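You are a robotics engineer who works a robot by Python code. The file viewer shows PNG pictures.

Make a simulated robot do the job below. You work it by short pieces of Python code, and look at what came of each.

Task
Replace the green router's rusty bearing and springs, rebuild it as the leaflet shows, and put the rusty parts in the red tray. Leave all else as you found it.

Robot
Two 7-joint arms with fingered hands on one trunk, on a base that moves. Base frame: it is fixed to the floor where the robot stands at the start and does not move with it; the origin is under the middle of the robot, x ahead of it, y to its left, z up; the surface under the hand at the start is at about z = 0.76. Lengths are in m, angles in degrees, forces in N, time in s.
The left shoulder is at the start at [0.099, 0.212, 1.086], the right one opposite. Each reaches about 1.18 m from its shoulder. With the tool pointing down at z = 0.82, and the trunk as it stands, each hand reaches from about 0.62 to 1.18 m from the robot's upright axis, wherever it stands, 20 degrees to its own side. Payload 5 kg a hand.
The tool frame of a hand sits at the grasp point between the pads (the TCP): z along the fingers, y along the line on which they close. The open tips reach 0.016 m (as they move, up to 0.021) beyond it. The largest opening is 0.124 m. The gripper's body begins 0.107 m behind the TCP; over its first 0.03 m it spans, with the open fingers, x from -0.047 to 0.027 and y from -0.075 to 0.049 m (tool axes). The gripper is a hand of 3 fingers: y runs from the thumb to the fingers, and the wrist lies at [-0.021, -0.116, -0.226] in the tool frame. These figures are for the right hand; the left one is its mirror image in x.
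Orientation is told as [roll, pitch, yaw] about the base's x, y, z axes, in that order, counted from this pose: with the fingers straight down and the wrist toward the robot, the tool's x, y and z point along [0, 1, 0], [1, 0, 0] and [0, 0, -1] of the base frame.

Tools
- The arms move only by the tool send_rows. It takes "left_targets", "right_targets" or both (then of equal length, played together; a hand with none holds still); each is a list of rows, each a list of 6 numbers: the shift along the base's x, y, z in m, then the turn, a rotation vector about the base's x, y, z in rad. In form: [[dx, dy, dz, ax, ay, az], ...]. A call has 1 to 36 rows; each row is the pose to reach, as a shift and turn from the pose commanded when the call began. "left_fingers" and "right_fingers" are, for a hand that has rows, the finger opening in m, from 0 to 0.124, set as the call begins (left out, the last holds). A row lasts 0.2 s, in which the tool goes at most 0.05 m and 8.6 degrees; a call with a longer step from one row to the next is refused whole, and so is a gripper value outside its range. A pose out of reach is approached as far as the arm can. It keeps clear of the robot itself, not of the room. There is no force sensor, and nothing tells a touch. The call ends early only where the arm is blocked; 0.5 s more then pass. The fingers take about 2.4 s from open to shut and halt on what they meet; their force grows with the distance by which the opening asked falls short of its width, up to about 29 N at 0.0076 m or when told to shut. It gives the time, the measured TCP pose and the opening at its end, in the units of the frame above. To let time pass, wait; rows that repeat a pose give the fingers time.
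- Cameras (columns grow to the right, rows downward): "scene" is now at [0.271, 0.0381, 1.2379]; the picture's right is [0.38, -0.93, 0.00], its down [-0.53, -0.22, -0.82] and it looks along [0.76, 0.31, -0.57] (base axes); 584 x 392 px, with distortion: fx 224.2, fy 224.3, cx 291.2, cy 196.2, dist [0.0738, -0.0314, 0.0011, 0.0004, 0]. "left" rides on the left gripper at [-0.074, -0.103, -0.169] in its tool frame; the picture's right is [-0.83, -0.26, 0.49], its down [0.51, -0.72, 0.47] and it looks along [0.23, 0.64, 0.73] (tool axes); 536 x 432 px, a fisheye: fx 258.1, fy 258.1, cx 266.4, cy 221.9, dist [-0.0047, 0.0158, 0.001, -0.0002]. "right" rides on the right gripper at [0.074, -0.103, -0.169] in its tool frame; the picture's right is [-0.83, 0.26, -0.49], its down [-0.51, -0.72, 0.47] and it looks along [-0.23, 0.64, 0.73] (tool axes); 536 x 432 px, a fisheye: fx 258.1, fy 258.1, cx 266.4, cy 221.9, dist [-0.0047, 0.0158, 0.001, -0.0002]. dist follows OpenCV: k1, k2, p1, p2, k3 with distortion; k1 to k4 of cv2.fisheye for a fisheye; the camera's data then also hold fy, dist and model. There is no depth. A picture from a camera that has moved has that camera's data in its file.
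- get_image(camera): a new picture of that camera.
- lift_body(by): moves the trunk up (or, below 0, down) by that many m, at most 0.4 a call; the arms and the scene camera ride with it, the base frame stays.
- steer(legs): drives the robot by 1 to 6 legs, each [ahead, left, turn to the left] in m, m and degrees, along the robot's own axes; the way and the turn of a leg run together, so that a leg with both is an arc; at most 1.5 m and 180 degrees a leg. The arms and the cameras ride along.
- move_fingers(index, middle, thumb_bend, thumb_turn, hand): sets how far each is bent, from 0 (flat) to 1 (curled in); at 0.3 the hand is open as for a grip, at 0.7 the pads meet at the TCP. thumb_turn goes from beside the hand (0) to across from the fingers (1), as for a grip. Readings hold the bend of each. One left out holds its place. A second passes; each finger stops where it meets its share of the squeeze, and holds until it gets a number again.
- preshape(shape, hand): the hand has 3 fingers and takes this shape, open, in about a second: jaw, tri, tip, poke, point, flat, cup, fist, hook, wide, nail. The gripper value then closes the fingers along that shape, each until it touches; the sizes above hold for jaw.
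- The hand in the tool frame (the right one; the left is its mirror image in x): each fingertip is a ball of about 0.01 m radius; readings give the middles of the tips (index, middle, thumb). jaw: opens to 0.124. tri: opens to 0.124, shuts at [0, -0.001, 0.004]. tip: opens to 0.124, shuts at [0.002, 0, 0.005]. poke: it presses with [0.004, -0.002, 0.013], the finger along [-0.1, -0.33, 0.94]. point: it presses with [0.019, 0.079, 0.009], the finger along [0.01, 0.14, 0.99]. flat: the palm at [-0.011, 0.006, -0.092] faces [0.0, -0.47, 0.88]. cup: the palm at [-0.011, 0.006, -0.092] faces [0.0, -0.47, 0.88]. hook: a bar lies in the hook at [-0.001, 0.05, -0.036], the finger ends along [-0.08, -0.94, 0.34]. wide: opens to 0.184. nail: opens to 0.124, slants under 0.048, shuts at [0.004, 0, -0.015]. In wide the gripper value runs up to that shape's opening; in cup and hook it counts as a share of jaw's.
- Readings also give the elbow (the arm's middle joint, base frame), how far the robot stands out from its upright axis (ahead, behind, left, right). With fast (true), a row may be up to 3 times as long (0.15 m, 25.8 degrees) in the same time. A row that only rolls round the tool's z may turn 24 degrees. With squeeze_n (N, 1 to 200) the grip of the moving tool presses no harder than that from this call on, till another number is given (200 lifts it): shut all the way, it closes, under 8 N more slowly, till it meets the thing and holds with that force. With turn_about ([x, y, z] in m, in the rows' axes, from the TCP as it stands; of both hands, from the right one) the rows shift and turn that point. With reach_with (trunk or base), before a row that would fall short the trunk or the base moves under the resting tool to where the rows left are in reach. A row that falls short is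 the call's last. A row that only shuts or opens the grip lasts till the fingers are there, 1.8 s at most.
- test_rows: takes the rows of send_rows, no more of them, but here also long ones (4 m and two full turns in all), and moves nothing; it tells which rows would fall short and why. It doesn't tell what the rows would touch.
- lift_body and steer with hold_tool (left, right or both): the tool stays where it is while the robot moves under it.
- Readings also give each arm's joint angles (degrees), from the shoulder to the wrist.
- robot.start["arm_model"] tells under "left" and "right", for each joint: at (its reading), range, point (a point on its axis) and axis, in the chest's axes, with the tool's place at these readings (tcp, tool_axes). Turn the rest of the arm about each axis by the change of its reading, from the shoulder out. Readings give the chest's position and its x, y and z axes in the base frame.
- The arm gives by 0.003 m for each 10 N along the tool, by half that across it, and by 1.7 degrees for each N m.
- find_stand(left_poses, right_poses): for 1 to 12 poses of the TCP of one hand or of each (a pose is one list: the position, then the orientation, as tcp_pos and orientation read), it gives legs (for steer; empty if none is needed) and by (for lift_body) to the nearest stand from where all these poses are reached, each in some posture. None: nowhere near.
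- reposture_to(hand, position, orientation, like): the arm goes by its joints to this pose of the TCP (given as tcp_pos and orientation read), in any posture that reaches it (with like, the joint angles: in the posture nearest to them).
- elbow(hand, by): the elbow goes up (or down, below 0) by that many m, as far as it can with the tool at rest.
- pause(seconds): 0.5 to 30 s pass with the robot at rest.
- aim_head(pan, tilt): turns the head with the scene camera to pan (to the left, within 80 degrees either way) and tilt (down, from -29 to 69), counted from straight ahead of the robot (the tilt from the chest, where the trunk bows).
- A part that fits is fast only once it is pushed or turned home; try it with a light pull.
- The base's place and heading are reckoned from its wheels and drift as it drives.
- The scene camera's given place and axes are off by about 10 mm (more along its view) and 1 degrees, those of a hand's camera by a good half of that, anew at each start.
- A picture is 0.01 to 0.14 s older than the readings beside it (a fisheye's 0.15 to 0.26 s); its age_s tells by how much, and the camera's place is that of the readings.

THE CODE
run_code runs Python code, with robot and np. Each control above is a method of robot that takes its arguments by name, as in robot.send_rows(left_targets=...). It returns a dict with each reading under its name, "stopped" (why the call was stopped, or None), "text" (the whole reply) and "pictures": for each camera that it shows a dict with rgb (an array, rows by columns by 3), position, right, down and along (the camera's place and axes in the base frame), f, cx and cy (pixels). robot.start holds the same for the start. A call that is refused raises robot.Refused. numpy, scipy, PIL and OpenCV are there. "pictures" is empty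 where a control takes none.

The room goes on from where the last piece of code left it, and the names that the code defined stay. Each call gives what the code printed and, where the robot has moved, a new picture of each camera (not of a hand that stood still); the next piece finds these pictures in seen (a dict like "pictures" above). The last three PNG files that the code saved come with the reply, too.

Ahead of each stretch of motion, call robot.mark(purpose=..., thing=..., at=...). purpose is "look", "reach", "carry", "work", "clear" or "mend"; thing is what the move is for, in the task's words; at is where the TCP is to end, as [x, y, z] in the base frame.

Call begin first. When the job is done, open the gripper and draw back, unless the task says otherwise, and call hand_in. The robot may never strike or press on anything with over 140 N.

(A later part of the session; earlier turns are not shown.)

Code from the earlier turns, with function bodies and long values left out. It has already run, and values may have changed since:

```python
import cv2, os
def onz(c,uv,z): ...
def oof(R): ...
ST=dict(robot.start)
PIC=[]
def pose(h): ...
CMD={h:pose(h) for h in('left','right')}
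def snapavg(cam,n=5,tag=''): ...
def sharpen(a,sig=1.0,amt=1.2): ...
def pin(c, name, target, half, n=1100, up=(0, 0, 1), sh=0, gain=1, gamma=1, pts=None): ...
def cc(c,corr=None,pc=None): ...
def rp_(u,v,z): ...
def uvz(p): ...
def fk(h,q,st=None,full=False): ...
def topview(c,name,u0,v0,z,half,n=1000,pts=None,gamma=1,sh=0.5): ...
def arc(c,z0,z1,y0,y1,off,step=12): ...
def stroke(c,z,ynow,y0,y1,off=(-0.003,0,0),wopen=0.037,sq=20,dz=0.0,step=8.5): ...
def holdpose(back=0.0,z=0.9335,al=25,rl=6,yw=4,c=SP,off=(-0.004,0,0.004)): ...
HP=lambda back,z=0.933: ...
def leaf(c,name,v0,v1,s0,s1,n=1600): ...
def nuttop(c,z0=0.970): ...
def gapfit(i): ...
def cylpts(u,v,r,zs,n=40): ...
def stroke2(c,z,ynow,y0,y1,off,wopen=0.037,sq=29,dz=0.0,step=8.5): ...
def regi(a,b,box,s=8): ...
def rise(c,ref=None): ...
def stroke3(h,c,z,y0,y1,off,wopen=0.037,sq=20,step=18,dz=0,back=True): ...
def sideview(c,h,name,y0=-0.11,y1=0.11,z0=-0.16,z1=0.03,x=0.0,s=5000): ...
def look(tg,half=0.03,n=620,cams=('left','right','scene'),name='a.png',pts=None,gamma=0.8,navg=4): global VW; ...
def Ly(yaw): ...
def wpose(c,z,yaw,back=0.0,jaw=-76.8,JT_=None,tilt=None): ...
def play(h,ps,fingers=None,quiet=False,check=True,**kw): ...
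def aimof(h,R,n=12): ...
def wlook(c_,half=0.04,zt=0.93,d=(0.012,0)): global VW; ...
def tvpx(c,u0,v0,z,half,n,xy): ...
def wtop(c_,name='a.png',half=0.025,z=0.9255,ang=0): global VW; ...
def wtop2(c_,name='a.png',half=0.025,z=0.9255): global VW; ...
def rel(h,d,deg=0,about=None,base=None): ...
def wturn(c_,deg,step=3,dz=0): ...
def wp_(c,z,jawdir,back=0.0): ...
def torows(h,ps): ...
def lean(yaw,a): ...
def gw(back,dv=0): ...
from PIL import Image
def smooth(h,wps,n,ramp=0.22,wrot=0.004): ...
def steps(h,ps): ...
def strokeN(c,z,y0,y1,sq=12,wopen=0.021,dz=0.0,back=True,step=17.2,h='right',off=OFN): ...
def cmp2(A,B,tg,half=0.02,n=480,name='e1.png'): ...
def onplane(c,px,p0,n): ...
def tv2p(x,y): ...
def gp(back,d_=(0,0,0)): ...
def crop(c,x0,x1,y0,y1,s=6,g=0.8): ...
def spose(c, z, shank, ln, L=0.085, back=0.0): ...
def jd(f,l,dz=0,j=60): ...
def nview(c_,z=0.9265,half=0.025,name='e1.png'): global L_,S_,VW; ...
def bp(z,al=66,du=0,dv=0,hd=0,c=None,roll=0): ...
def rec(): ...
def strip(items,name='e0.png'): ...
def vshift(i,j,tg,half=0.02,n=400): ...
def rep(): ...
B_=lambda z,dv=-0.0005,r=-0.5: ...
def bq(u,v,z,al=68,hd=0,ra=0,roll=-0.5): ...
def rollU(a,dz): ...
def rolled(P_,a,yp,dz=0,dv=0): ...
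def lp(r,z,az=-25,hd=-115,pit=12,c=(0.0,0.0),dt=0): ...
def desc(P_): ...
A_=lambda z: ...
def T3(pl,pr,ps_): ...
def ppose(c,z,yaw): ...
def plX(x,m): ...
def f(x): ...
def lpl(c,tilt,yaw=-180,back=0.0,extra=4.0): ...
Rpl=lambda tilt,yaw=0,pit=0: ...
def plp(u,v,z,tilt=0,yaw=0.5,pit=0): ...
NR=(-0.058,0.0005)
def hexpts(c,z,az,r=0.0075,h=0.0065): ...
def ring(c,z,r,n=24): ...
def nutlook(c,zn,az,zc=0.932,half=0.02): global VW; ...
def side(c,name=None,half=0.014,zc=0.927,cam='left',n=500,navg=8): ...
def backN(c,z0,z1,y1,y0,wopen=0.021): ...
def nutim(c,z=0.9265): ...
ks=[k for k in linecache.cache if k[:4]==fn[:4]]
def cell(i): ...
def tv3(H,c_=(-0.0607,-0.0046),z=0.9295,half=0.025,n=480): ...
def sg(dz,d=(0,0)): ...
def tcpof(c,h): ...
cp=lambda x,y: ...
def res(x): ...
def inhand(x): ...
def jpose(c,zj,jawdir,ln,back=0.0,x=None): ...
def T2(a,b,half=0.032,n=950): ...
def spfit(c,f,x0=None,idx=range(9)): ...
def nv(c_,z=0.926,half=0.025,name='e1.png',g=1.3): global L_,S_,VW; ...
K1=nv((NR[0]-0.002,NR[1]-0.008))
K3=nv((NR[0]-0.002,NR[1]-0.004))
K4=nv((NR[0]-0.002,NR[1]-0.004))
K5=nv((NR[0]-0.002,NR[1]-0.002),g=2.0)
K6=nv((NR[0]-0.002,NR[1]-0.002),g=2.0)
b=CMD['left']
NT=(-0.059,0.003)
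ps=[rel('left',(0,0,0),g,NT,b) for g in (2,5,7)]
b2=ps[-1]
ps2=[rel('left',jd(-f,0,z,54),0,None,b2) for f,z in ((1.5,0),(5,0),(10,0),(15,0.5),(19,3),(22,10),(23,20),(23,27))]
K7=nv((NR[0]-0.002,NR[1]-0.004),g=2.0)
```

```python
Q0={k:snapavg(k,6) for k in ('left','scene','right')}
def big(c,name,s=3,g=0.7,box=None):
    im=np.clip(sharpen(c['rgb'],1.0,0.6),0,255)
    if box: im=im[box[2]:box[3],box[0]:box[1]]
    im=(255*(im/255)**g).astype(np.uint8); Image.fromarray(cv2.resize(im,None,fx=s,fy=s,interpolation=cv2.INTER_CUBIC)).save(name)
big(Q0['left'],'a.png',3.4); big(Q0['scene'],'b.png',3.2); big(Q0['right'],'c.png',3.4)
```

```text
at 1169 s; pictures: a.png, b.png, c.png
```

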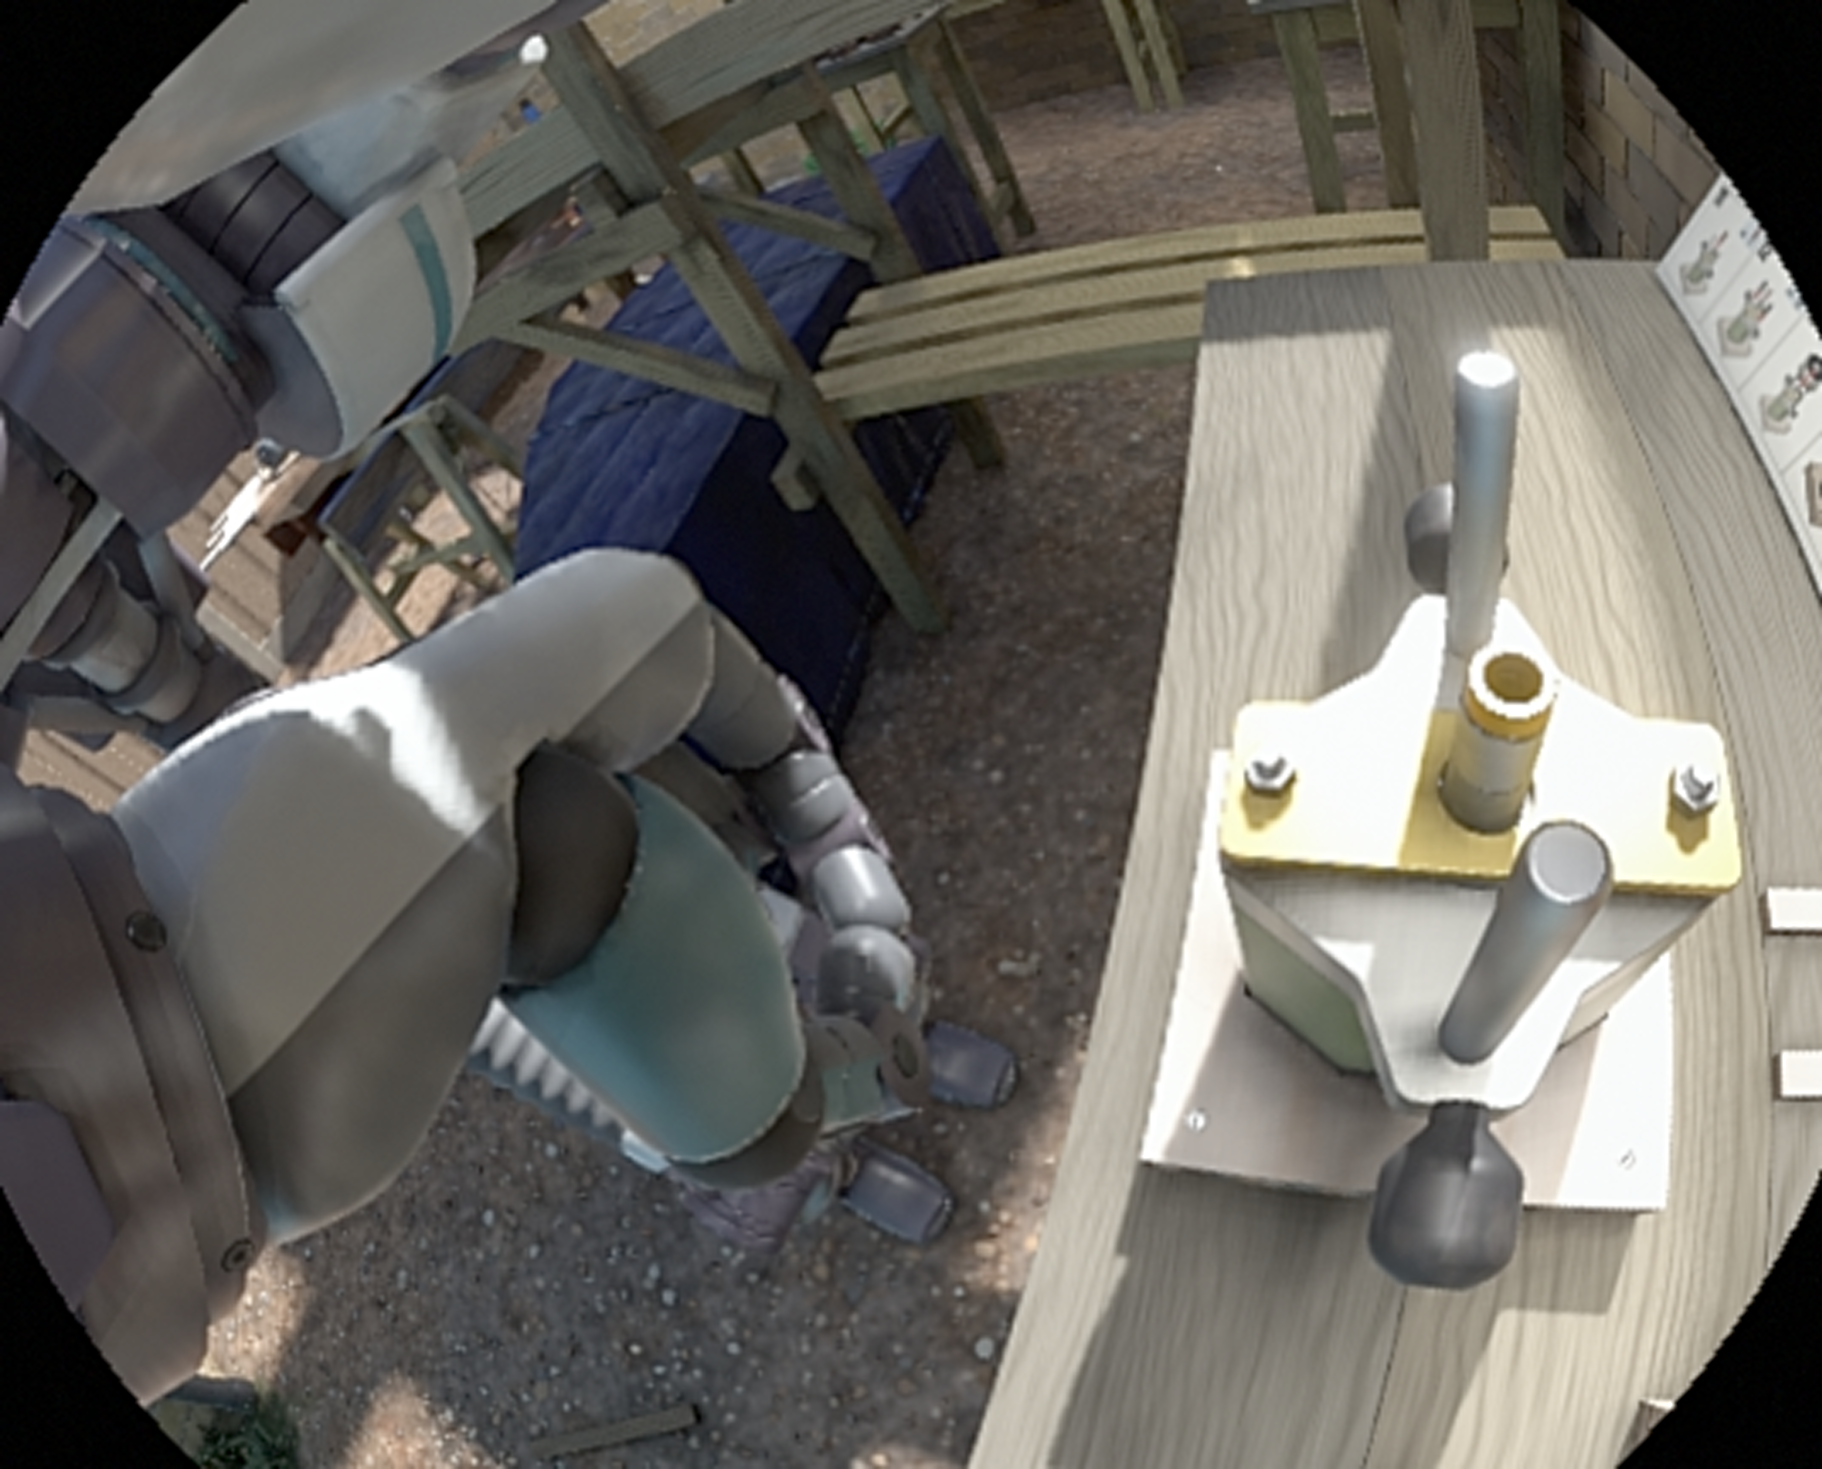

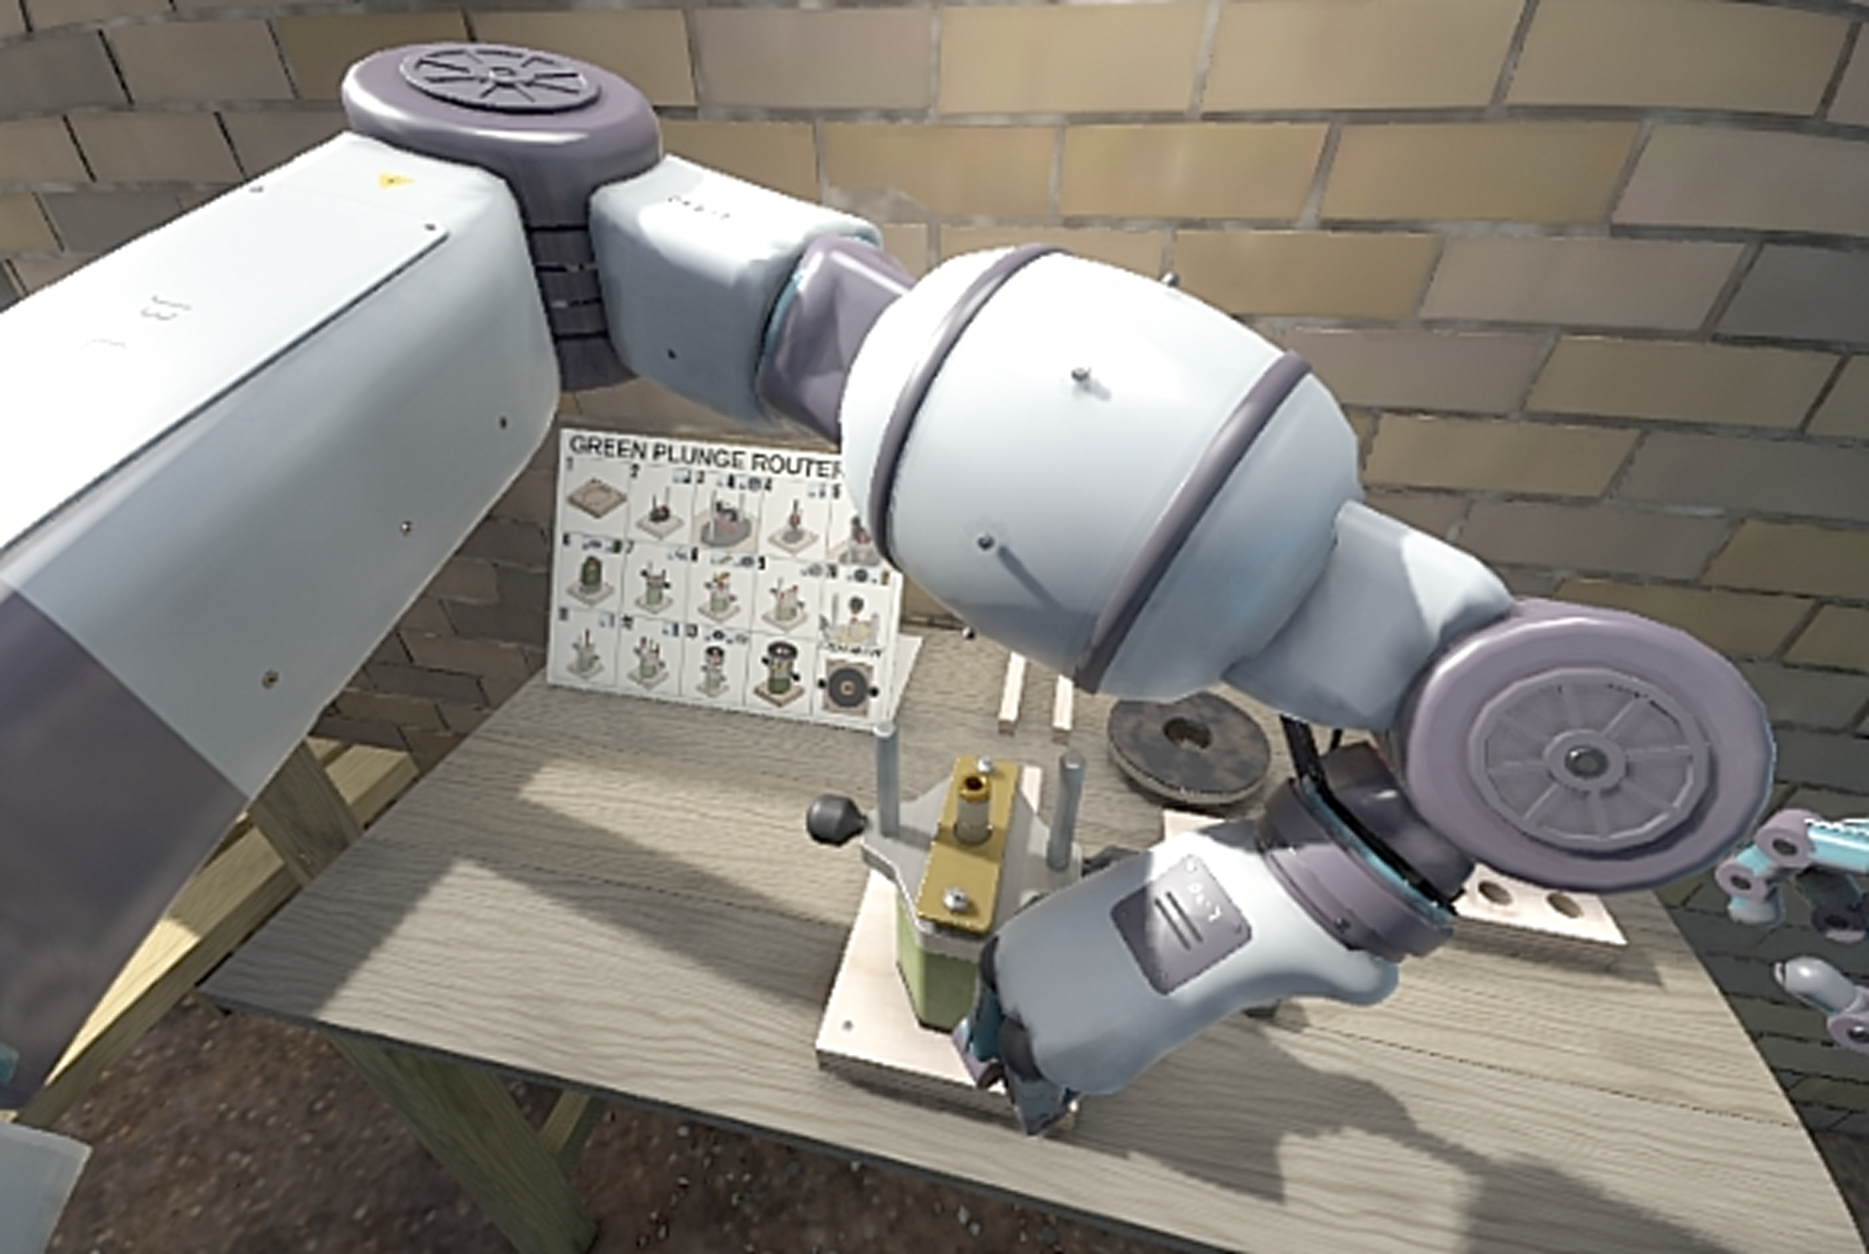

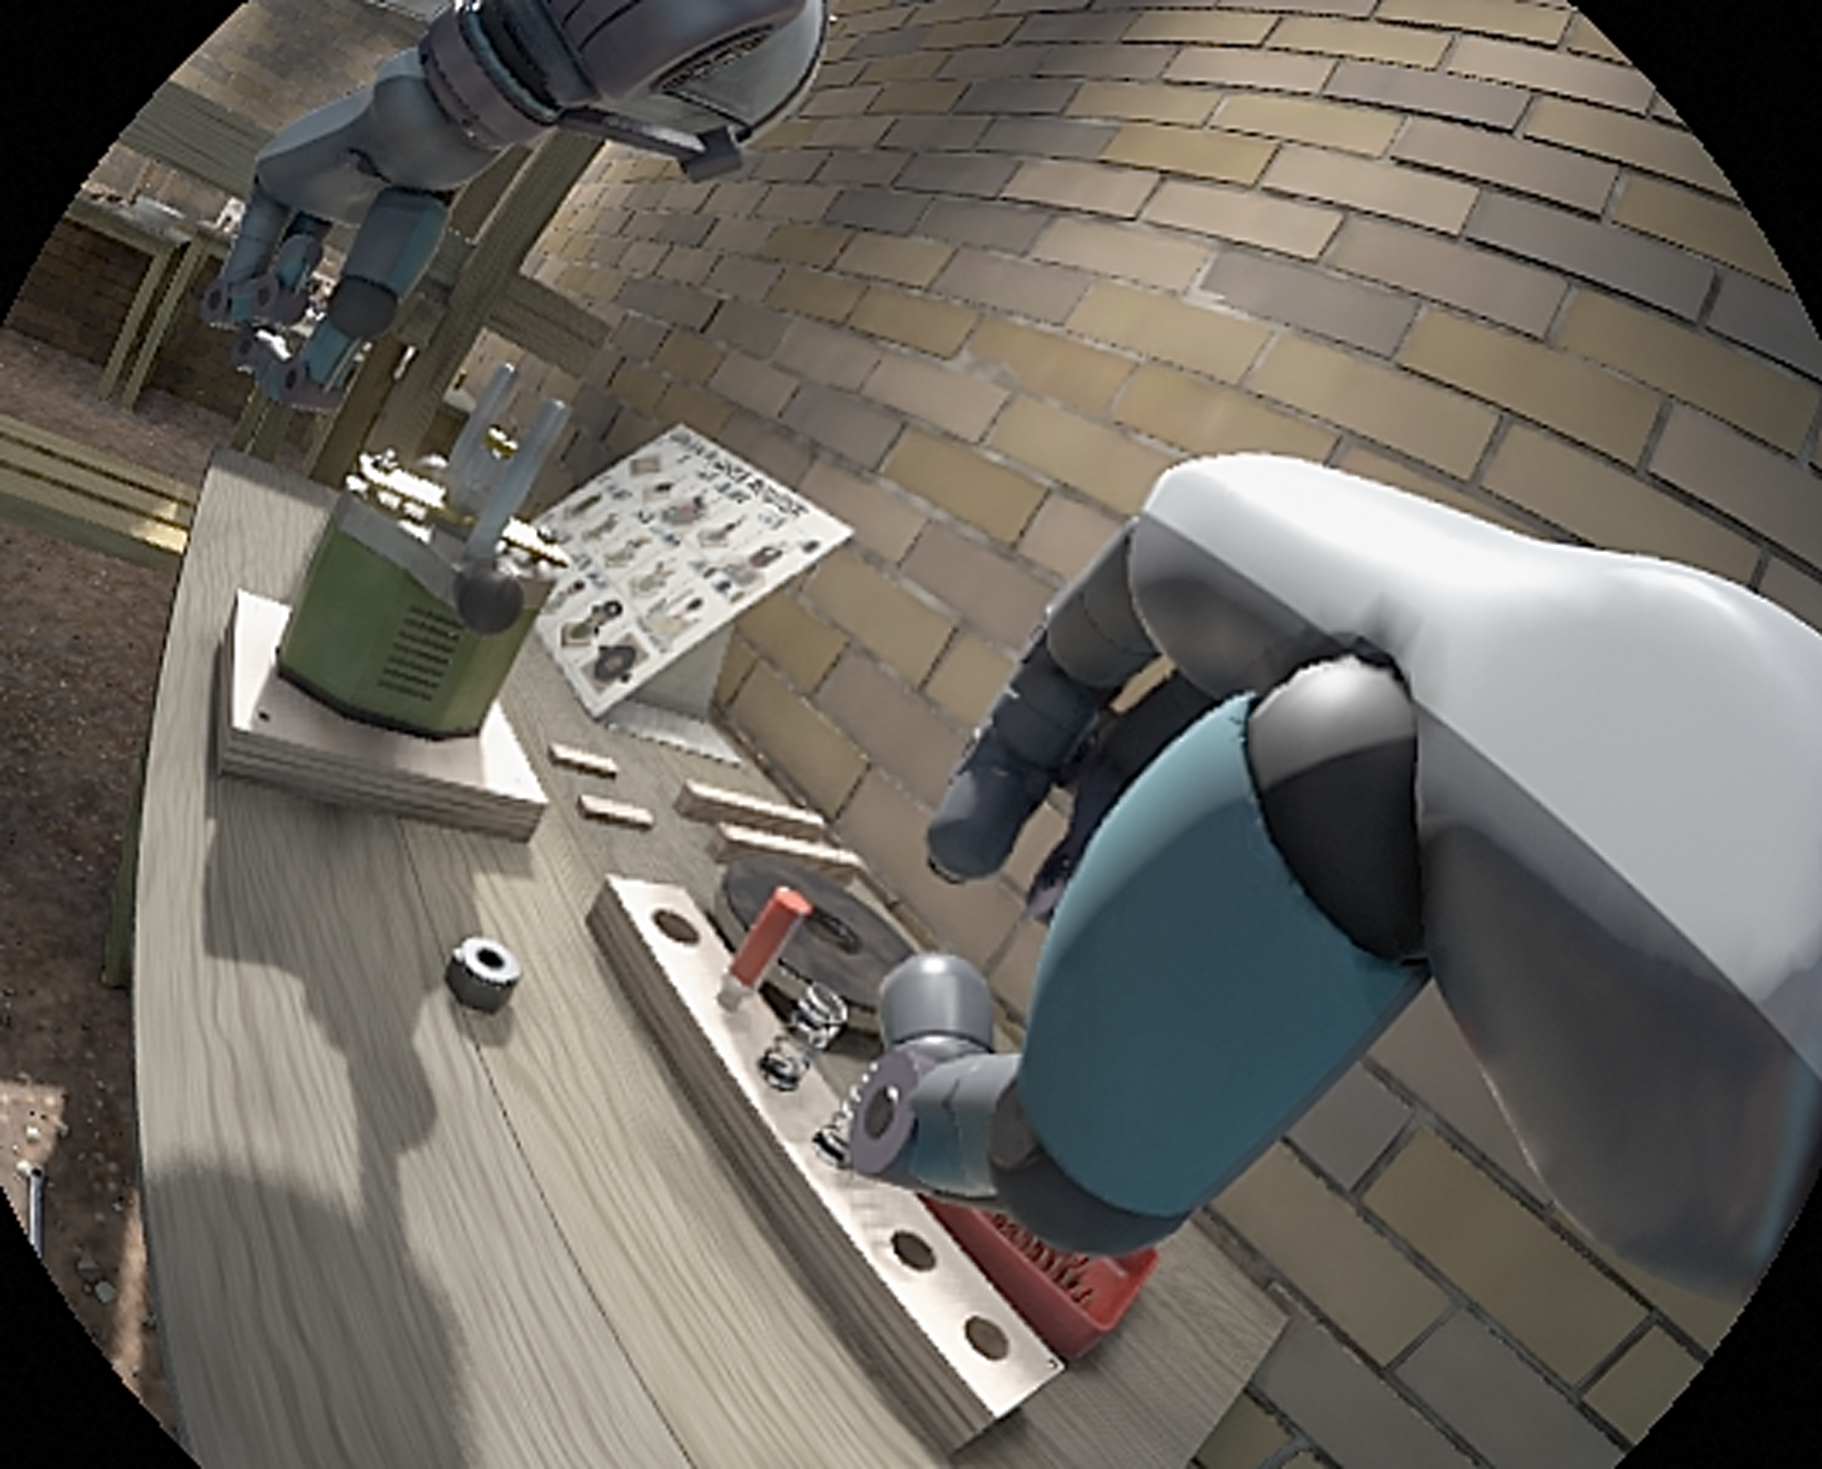

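```python
cR=cc(Q0['right']); cL=cc(Q0['left'])
for px in ((28/3.4,1168/3.4),(38/3.4,1245/3.4)): print('right->floor',uvz(onz(cR,np.array(px),0.005)).round(3),onz(cR,np.array(px),0.005).round(3))
for nm,px in (('shiny a',(915,1110)),('shiny b',(830,1130)),('footL toe',(1015,1075)),('footR toe',(950,1215)),('footR heel',(850,1165))): print(nm,uvz(onz(cL,np.array(px)/3.4,0.01)).round(3))
Image.fromarray(np.hstack([crop(Q0['right'],0,60,310,400,10,0.7),crop(Q0['left'],225,315,290,380,10,0.7)])).save('a.png')
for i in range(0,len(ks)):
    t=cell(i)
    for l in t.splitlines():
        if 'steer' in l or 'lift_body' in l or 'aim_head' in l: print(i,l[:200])
print({k:v for k,v in ST.items() if 'left' not in k and 'right' not in k and k!='text'})
```

```text
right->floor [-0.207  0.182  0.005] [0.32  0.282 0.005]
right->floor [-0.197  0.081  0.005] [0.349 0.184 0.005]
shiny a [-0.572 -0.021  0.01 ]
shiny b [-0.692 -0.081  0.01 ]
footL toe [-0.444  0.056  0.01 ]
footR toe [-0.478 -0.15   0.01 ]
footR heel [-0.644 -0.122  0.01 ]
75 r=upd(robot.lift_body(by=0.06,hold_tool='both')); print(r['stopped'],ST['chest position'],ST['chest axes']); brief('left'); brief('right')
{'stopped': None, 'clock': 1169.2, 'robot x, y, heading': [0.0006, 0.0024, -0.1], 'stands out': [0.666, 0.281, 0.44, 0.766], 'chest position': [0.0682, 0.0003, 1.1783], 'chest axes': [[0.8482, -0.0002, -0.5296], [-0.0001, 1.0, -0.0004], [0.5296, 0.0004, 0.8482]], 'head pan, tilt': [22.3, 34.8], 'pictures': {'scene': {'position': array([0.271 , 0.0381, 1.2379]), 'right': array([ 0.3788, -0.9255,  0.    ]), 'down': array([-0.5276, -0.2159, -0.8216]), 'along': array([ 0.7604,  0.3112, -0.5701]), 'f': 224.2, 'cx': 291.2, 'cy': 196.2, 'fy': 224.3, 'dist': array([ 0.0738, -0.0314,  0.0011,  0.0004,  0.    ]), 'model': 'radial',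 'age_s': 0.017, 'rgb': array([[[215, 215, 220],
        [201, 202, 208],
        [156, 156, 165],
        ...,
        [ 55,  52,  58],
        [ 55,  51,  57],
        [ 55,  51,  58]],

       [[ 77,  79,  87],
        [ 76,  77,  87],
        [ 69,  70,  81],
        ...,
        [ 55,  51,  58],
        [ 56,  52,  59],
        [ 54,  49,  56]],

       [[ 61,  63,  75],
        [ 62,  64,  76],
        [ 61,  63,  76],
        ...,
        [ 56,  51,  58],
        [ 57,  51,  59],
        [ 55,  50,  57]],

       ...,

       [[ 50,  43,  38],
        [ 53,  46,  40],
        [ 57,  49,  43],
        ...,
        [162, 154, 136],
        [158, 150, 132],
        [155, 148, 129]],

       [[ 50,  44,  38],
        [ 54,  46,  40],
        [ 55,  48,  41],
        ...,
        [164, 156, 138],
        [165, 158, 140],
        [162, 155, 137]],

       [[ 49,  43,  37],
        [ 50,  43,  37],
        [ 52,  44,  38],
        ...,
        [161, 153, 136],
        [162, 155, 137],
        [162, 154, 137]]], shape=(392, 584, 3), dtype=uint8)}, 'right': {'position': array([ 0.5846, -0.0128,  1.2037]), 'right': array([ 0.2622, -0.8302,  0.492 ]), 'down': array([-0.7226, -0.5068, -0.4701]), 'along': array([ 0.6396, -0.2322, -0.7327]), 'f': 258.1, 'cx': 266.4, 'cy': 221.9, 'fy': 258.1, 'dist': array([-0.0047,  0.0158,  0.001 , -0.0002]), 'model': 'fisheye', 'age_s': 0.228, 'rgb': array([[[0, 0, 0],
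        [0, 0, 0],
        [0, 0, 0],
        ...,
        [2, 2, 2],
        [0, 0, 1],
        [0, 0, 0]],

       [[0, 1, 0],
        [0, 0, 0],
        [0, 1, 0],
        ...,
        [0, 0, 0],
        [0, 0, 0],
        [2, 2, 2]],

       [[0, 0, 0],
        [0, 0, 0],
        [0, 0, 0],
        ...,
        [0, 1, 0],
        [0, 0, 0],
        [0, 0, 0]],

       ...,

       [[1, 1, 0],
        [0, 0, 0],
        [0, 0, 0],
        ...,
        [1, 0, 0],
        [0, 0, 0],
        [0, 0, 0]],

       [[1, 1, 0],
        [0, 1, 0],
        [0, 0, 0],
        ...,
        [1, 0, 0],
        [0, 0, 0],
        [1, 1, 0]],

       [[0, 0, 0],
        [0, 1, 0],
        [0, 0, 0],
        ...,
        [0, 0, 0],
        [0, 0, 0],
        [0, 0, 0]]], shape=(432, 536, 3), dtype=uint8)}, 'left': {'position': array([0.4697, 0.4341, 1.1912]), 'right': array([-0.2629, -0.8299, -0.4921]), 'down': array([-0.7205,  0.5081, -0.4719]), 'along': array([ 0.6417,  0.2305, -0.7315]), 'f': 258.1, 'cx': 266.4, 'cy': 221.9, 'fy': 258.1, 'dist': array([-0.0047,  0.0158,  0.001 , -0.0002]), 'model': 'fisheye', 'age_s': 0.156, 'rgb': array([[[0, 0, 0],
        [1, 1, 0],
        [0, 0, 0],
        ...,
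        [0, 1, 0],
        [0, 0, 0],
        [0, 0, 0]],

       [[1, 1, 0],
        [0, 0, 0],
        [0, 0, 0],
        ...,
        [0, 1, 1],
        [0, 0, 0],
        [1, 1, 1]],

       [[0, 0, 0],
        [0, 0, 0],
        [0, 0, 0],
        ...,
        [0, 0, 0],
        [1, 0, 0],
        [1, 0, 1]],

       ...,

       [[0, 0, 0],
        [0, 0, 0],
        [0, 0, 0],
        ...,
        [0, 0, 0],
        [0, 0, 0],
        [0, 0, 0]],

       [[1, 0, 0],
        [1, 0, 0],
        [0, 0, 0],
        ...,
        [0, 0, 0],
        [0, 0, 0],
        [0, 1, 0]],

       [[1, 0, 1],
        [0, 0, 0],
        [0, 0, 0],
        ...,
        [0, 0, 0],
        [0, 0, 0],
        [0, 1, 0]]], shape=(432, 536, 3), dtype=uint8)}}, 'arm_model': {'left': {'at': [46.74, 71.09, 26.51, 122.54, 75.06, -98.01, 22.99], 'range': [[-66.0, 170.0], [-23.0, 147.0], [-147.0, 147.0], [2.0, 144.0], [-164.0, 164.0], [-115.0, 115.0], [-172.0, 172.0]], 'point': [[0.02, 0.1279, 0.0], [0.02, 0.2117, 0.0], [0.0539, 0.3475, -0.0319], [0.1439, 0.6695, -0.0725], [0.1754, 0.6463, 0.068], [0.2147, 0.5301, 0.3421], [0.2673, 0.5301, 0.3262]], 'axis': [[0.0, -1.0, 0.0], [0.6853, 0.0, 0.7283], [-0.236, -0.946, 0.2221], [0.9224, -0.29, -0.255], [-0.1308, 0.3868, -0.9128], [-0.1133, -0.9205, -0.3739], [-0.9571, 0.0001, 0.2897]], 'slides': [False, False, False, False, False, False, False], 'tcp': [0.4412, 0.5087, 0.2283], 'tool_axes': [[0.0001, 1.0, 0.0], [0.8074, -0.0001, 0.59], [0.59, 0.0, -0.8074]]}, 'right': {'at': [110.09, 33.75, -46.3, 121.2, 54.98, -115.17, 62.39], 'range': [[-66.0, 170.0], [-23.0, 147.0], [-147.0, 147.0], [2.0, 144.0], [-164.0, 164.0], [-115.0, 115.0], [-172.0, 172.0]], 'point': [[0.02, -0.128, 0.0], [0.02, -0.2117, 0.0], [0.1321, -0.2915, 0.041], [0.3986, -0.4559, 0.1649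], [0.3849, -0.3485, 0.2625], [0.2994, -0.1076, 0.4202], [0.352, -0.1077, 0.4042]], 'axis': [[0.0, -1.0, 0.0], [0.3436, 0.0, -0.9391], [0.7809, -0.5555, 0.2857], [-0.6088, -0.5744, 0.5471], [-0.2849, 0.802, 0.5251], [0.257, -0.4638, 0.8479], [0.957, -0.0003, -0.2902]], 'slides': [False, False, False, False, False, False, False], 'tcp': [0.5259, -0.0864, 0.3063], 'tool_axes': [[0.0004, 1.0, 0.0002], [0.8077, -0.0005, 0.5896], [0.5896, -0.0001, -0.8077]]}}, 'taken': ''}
at 1169 s; pictures: a.png
```

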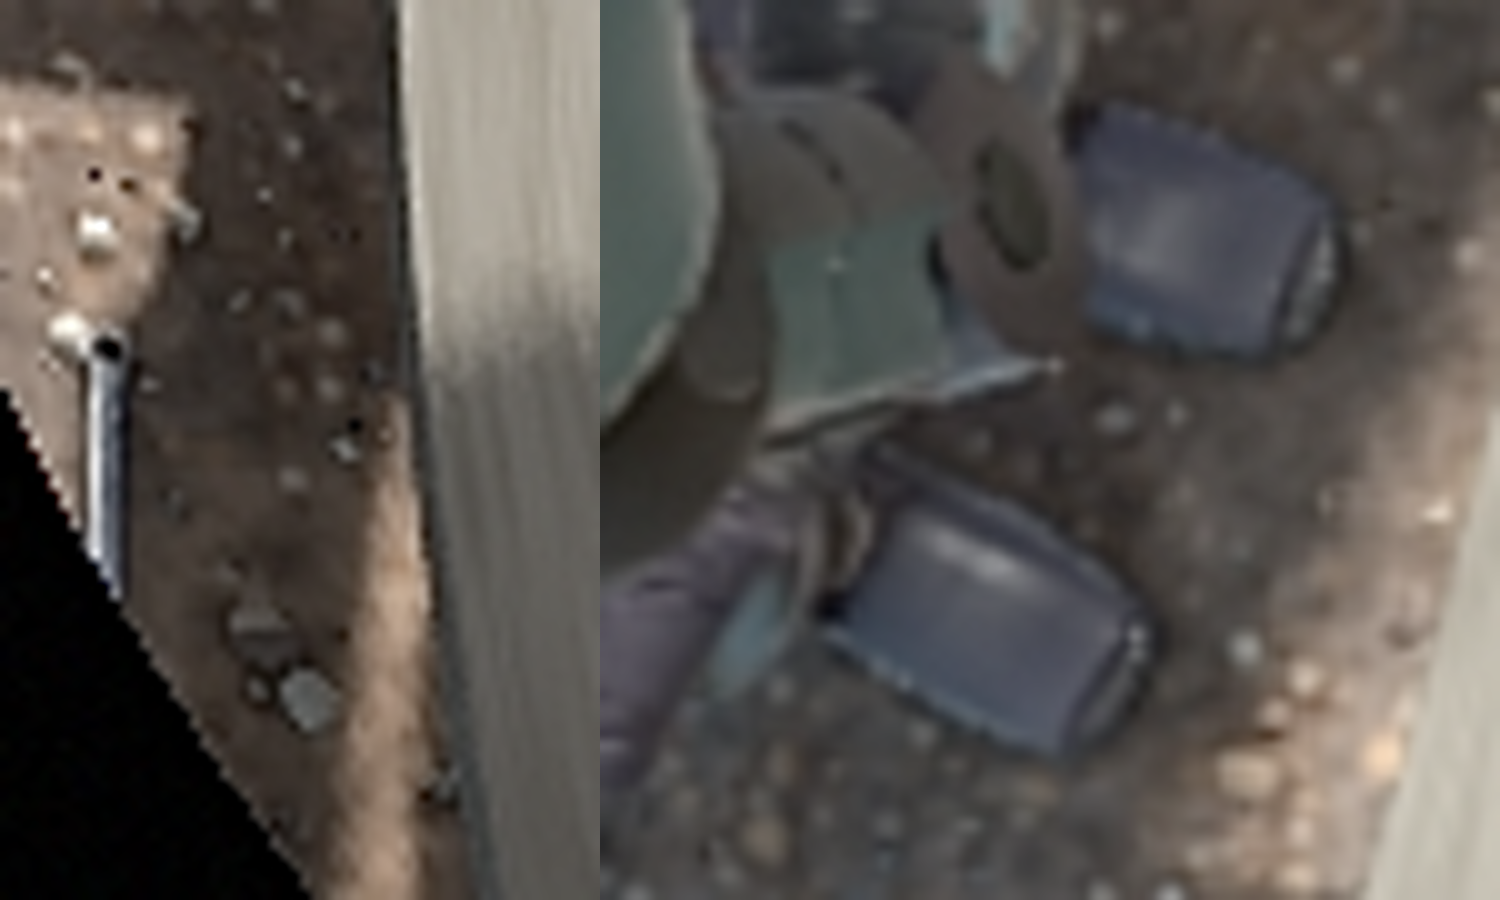

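```python
Image.fromarray(np.hstack([crop(c,0,60,310,400,10,0.7) for c in (K6['right'],Q0['right'])])).save('a.png')
def floorview(c,u,v,half,n=900,g=0.6,z=0.003): return topview(cc(c),None,u,v,z,half,n,gamma=g,sh=0.8)
Image.fromarray(np.hstack([floorview(c,-0.25,0.05,0.45,950) for c in (K6['left'],Q0['left'])])).save('b.png')
print(ST['chest position'],ST['chest axes'])
```

```text
[0.0682, 0.0003, 1.1783] [[0.8482, -0.0002, -0.5296], [-0.0001, 1.0, -0.0004], [0.5296, 0.0004, 0.8482]]
at 1169 s; pictures: a.png, b.png
```

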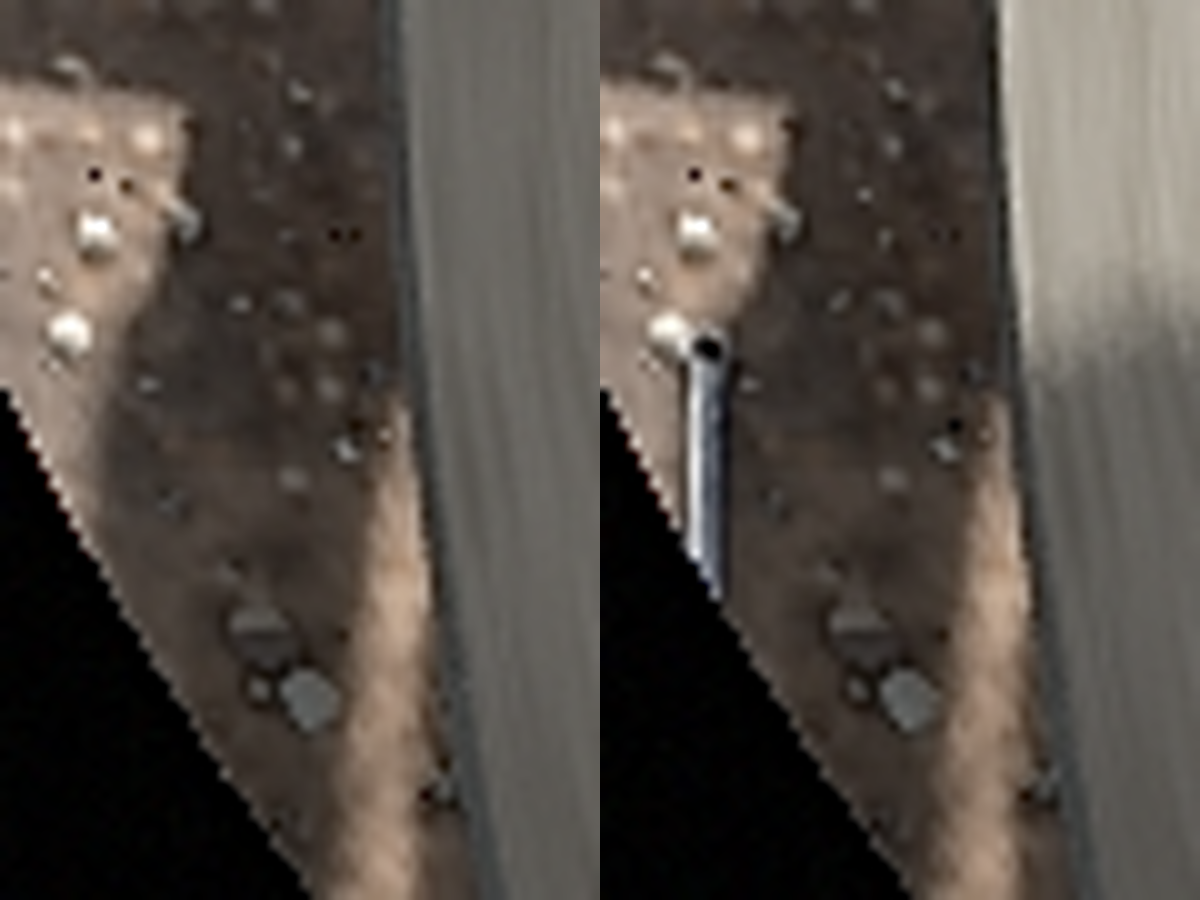

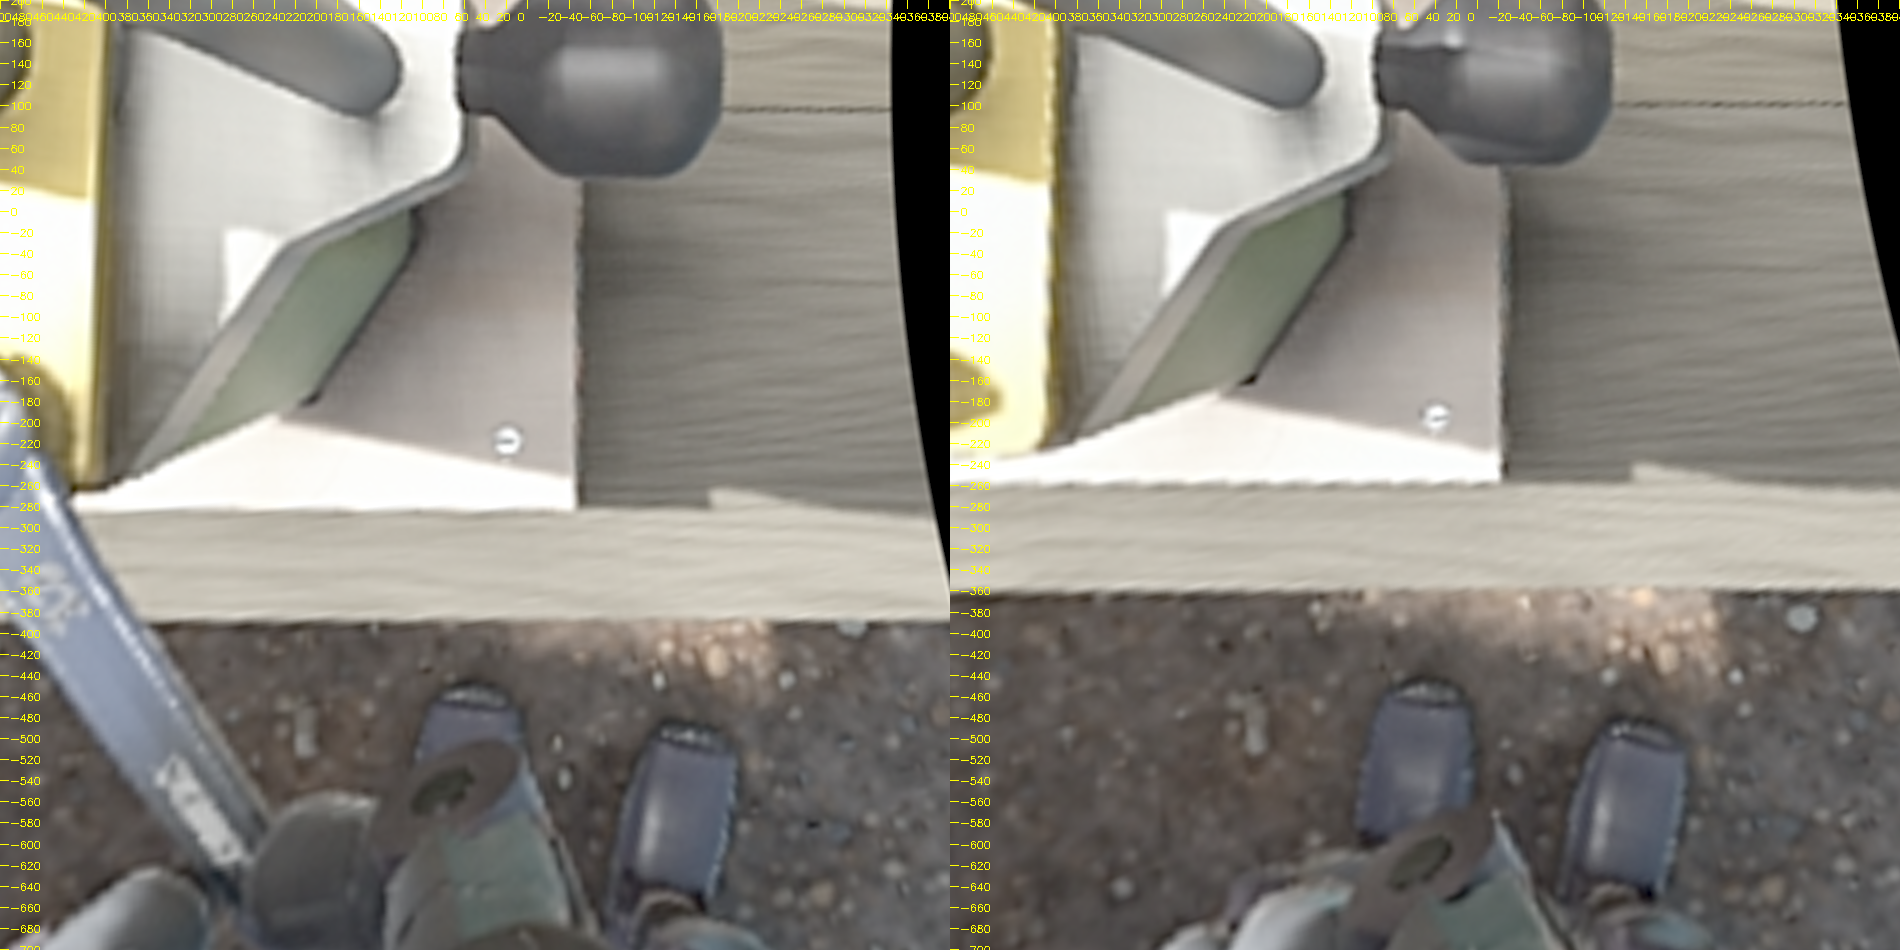

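```python
for nm,px in (('post foot',(935,628)),('tarp corner',(840,745)),('tarp far',(950,440)),('post2 foot',(990,465))): print(nm,uvz(onz(cL,np.array(px)/3.4,0.0)).round(2))
lefts=[c for c in PIC if c['cam']=='left']
print(len(PIC))
# pictures that see the region to the left of the robot
tgp=rp_(-0.4,0.75,0.7)
sel=[]
for c in PIC:
    d=tgp-c['position']; a=np.degrees(np.arccos(d@c['along']/np.linalg.norm(d)))
    if a<52: sel.append((c['id'],c['cam'],round(a),uvz(c['position']).round(2).tolist()))
print(len(sel)); print(sel[::max(1,len(sel)//25)])
for h in('left','right'):
    J=fk(h,ST[h+'_joint angles'],full=True)[2]; print(h,[uvz(j).round(3).tolist() for j in J])
SF=rp_(-0.198,0.11,0.0)
for yw in (6,):
    o=[float(x) for x in oof(Ly(yw))]
    print(robot.find_stand(left_poses=[[*map(float,SF),*o],[*map(float,SF+[0,0,0.15]),*o]])['text'])
```

```text
post foot [-0.8   0.84  0.  ]
tarp corner [-0.92  0.57  0.  ]
tarp far [-0.94  1.42  0.  ]
post2 foot [-0.81  1.31  0.  ]
767
111
[(23, 'left', 52, [0.08, 0.14, 1.22]), (155, 'right', 24, [-0.04, -0.12, 1.09]), (162, 'right', 38, [-0.12, -0.1, 1.08]), (167, 'right', 26, [-0.06, -0.12, 1.08]), (177, 'right', 37, [-0.13, -0.1, 1.11]), (187, 'right', 31, [-0.1, -0.12, 1.08]), (270, 'left', 51, [0.13, 0.31, 0.96]), (299, 'right', 27, [0.11, -0.11, 1.09]), (312, 'right', 38, [-0.13, -0.1, 1.08]), (335, 'left', 38, [-0.01, -0.09, 1.09]), (372, 'right', 24, [-0.03, -0.12, 1.11]), (384, 'right', 40, [0.11, -0.07, 1.11]), (585, 'right', 43, [0.13, -0.22, 1.06]), (598, 'right', 43, [0.13, -0.22, 1.06]), (614, 'right', 38, [0.11, -0.07, 1.15]), (626, 'right', 45, [0.03, -0.3, 1.07]), (640, 'right', 45, [0.03, -0.3, 1.07]), (646, 'right', 25, [0.09, -0.12, 1.11]), (665, 'right', 27, [0.11, -0.11, 1.09]), (677, 'right', 26, [0.11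, -0.11, 1.09]), (683, 'right', 45, [-0.09, -0.43, 0.93]), (696, 'right', 27, [-0.0, -0.11, 1.09]), (704, 'right', 27, [-0.01, -0.11, 1.09]), (712, 'right', 27, [-0.0, -0.11, 1.08]), (720, 'right', 35, [-0.12, -0.11, 1.09]), (729, 'right', 27, [-0.01, -0.11, 1.09]), (746, 'left', 48, [0.02, -0.08, 1.09]), (758, 'left', 30, [-0.04, -0.11, 1.09])]
left [[-0.466, 0.075, 1.168], [-0.451, 0.157, 1.168], [-0.315, 0.186, 1.203], [0.012, 0.22, 1.279], [-0.007, 0.08, 1.245], [-0.116, -0.188, 1.164], [-0.131, -0.158, 1.121]]
right [[-0.513, -0.177, 1.168], [-0.528, -0.259, 1.168], [-0.546, -0.402, 1.162], [-0.552, -0.738, 1.141], [-0.409, -0.72, 1.115], [-0.133, -0.613, 1.067], [-0.1, -0.571, 1.053]]
legs: []
by: -0.2
at 1169 s; pictures: scene
```

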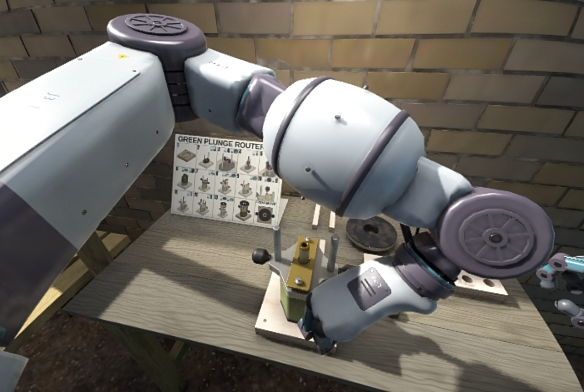

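```python
tgp=rp_(-0.45,0.7,0.6)
ims=[pin(cc(PIC[i]),None,tgp,0.9,950,sh=0.6,gamma=0.65) for i in (720,665)]
Image.fromarray(np.hstack(ims)).save('a.png')
ims=[pin(cc(c),None,tgp,0.9,950,sh=0.6,gamma=0.65) for c in (Q0['left'],PIC[683])]
Image.fromarray(np.hstack(ims)).save('b.png')
```

```text
at 1169 s; pictures: a.png, b.png
```

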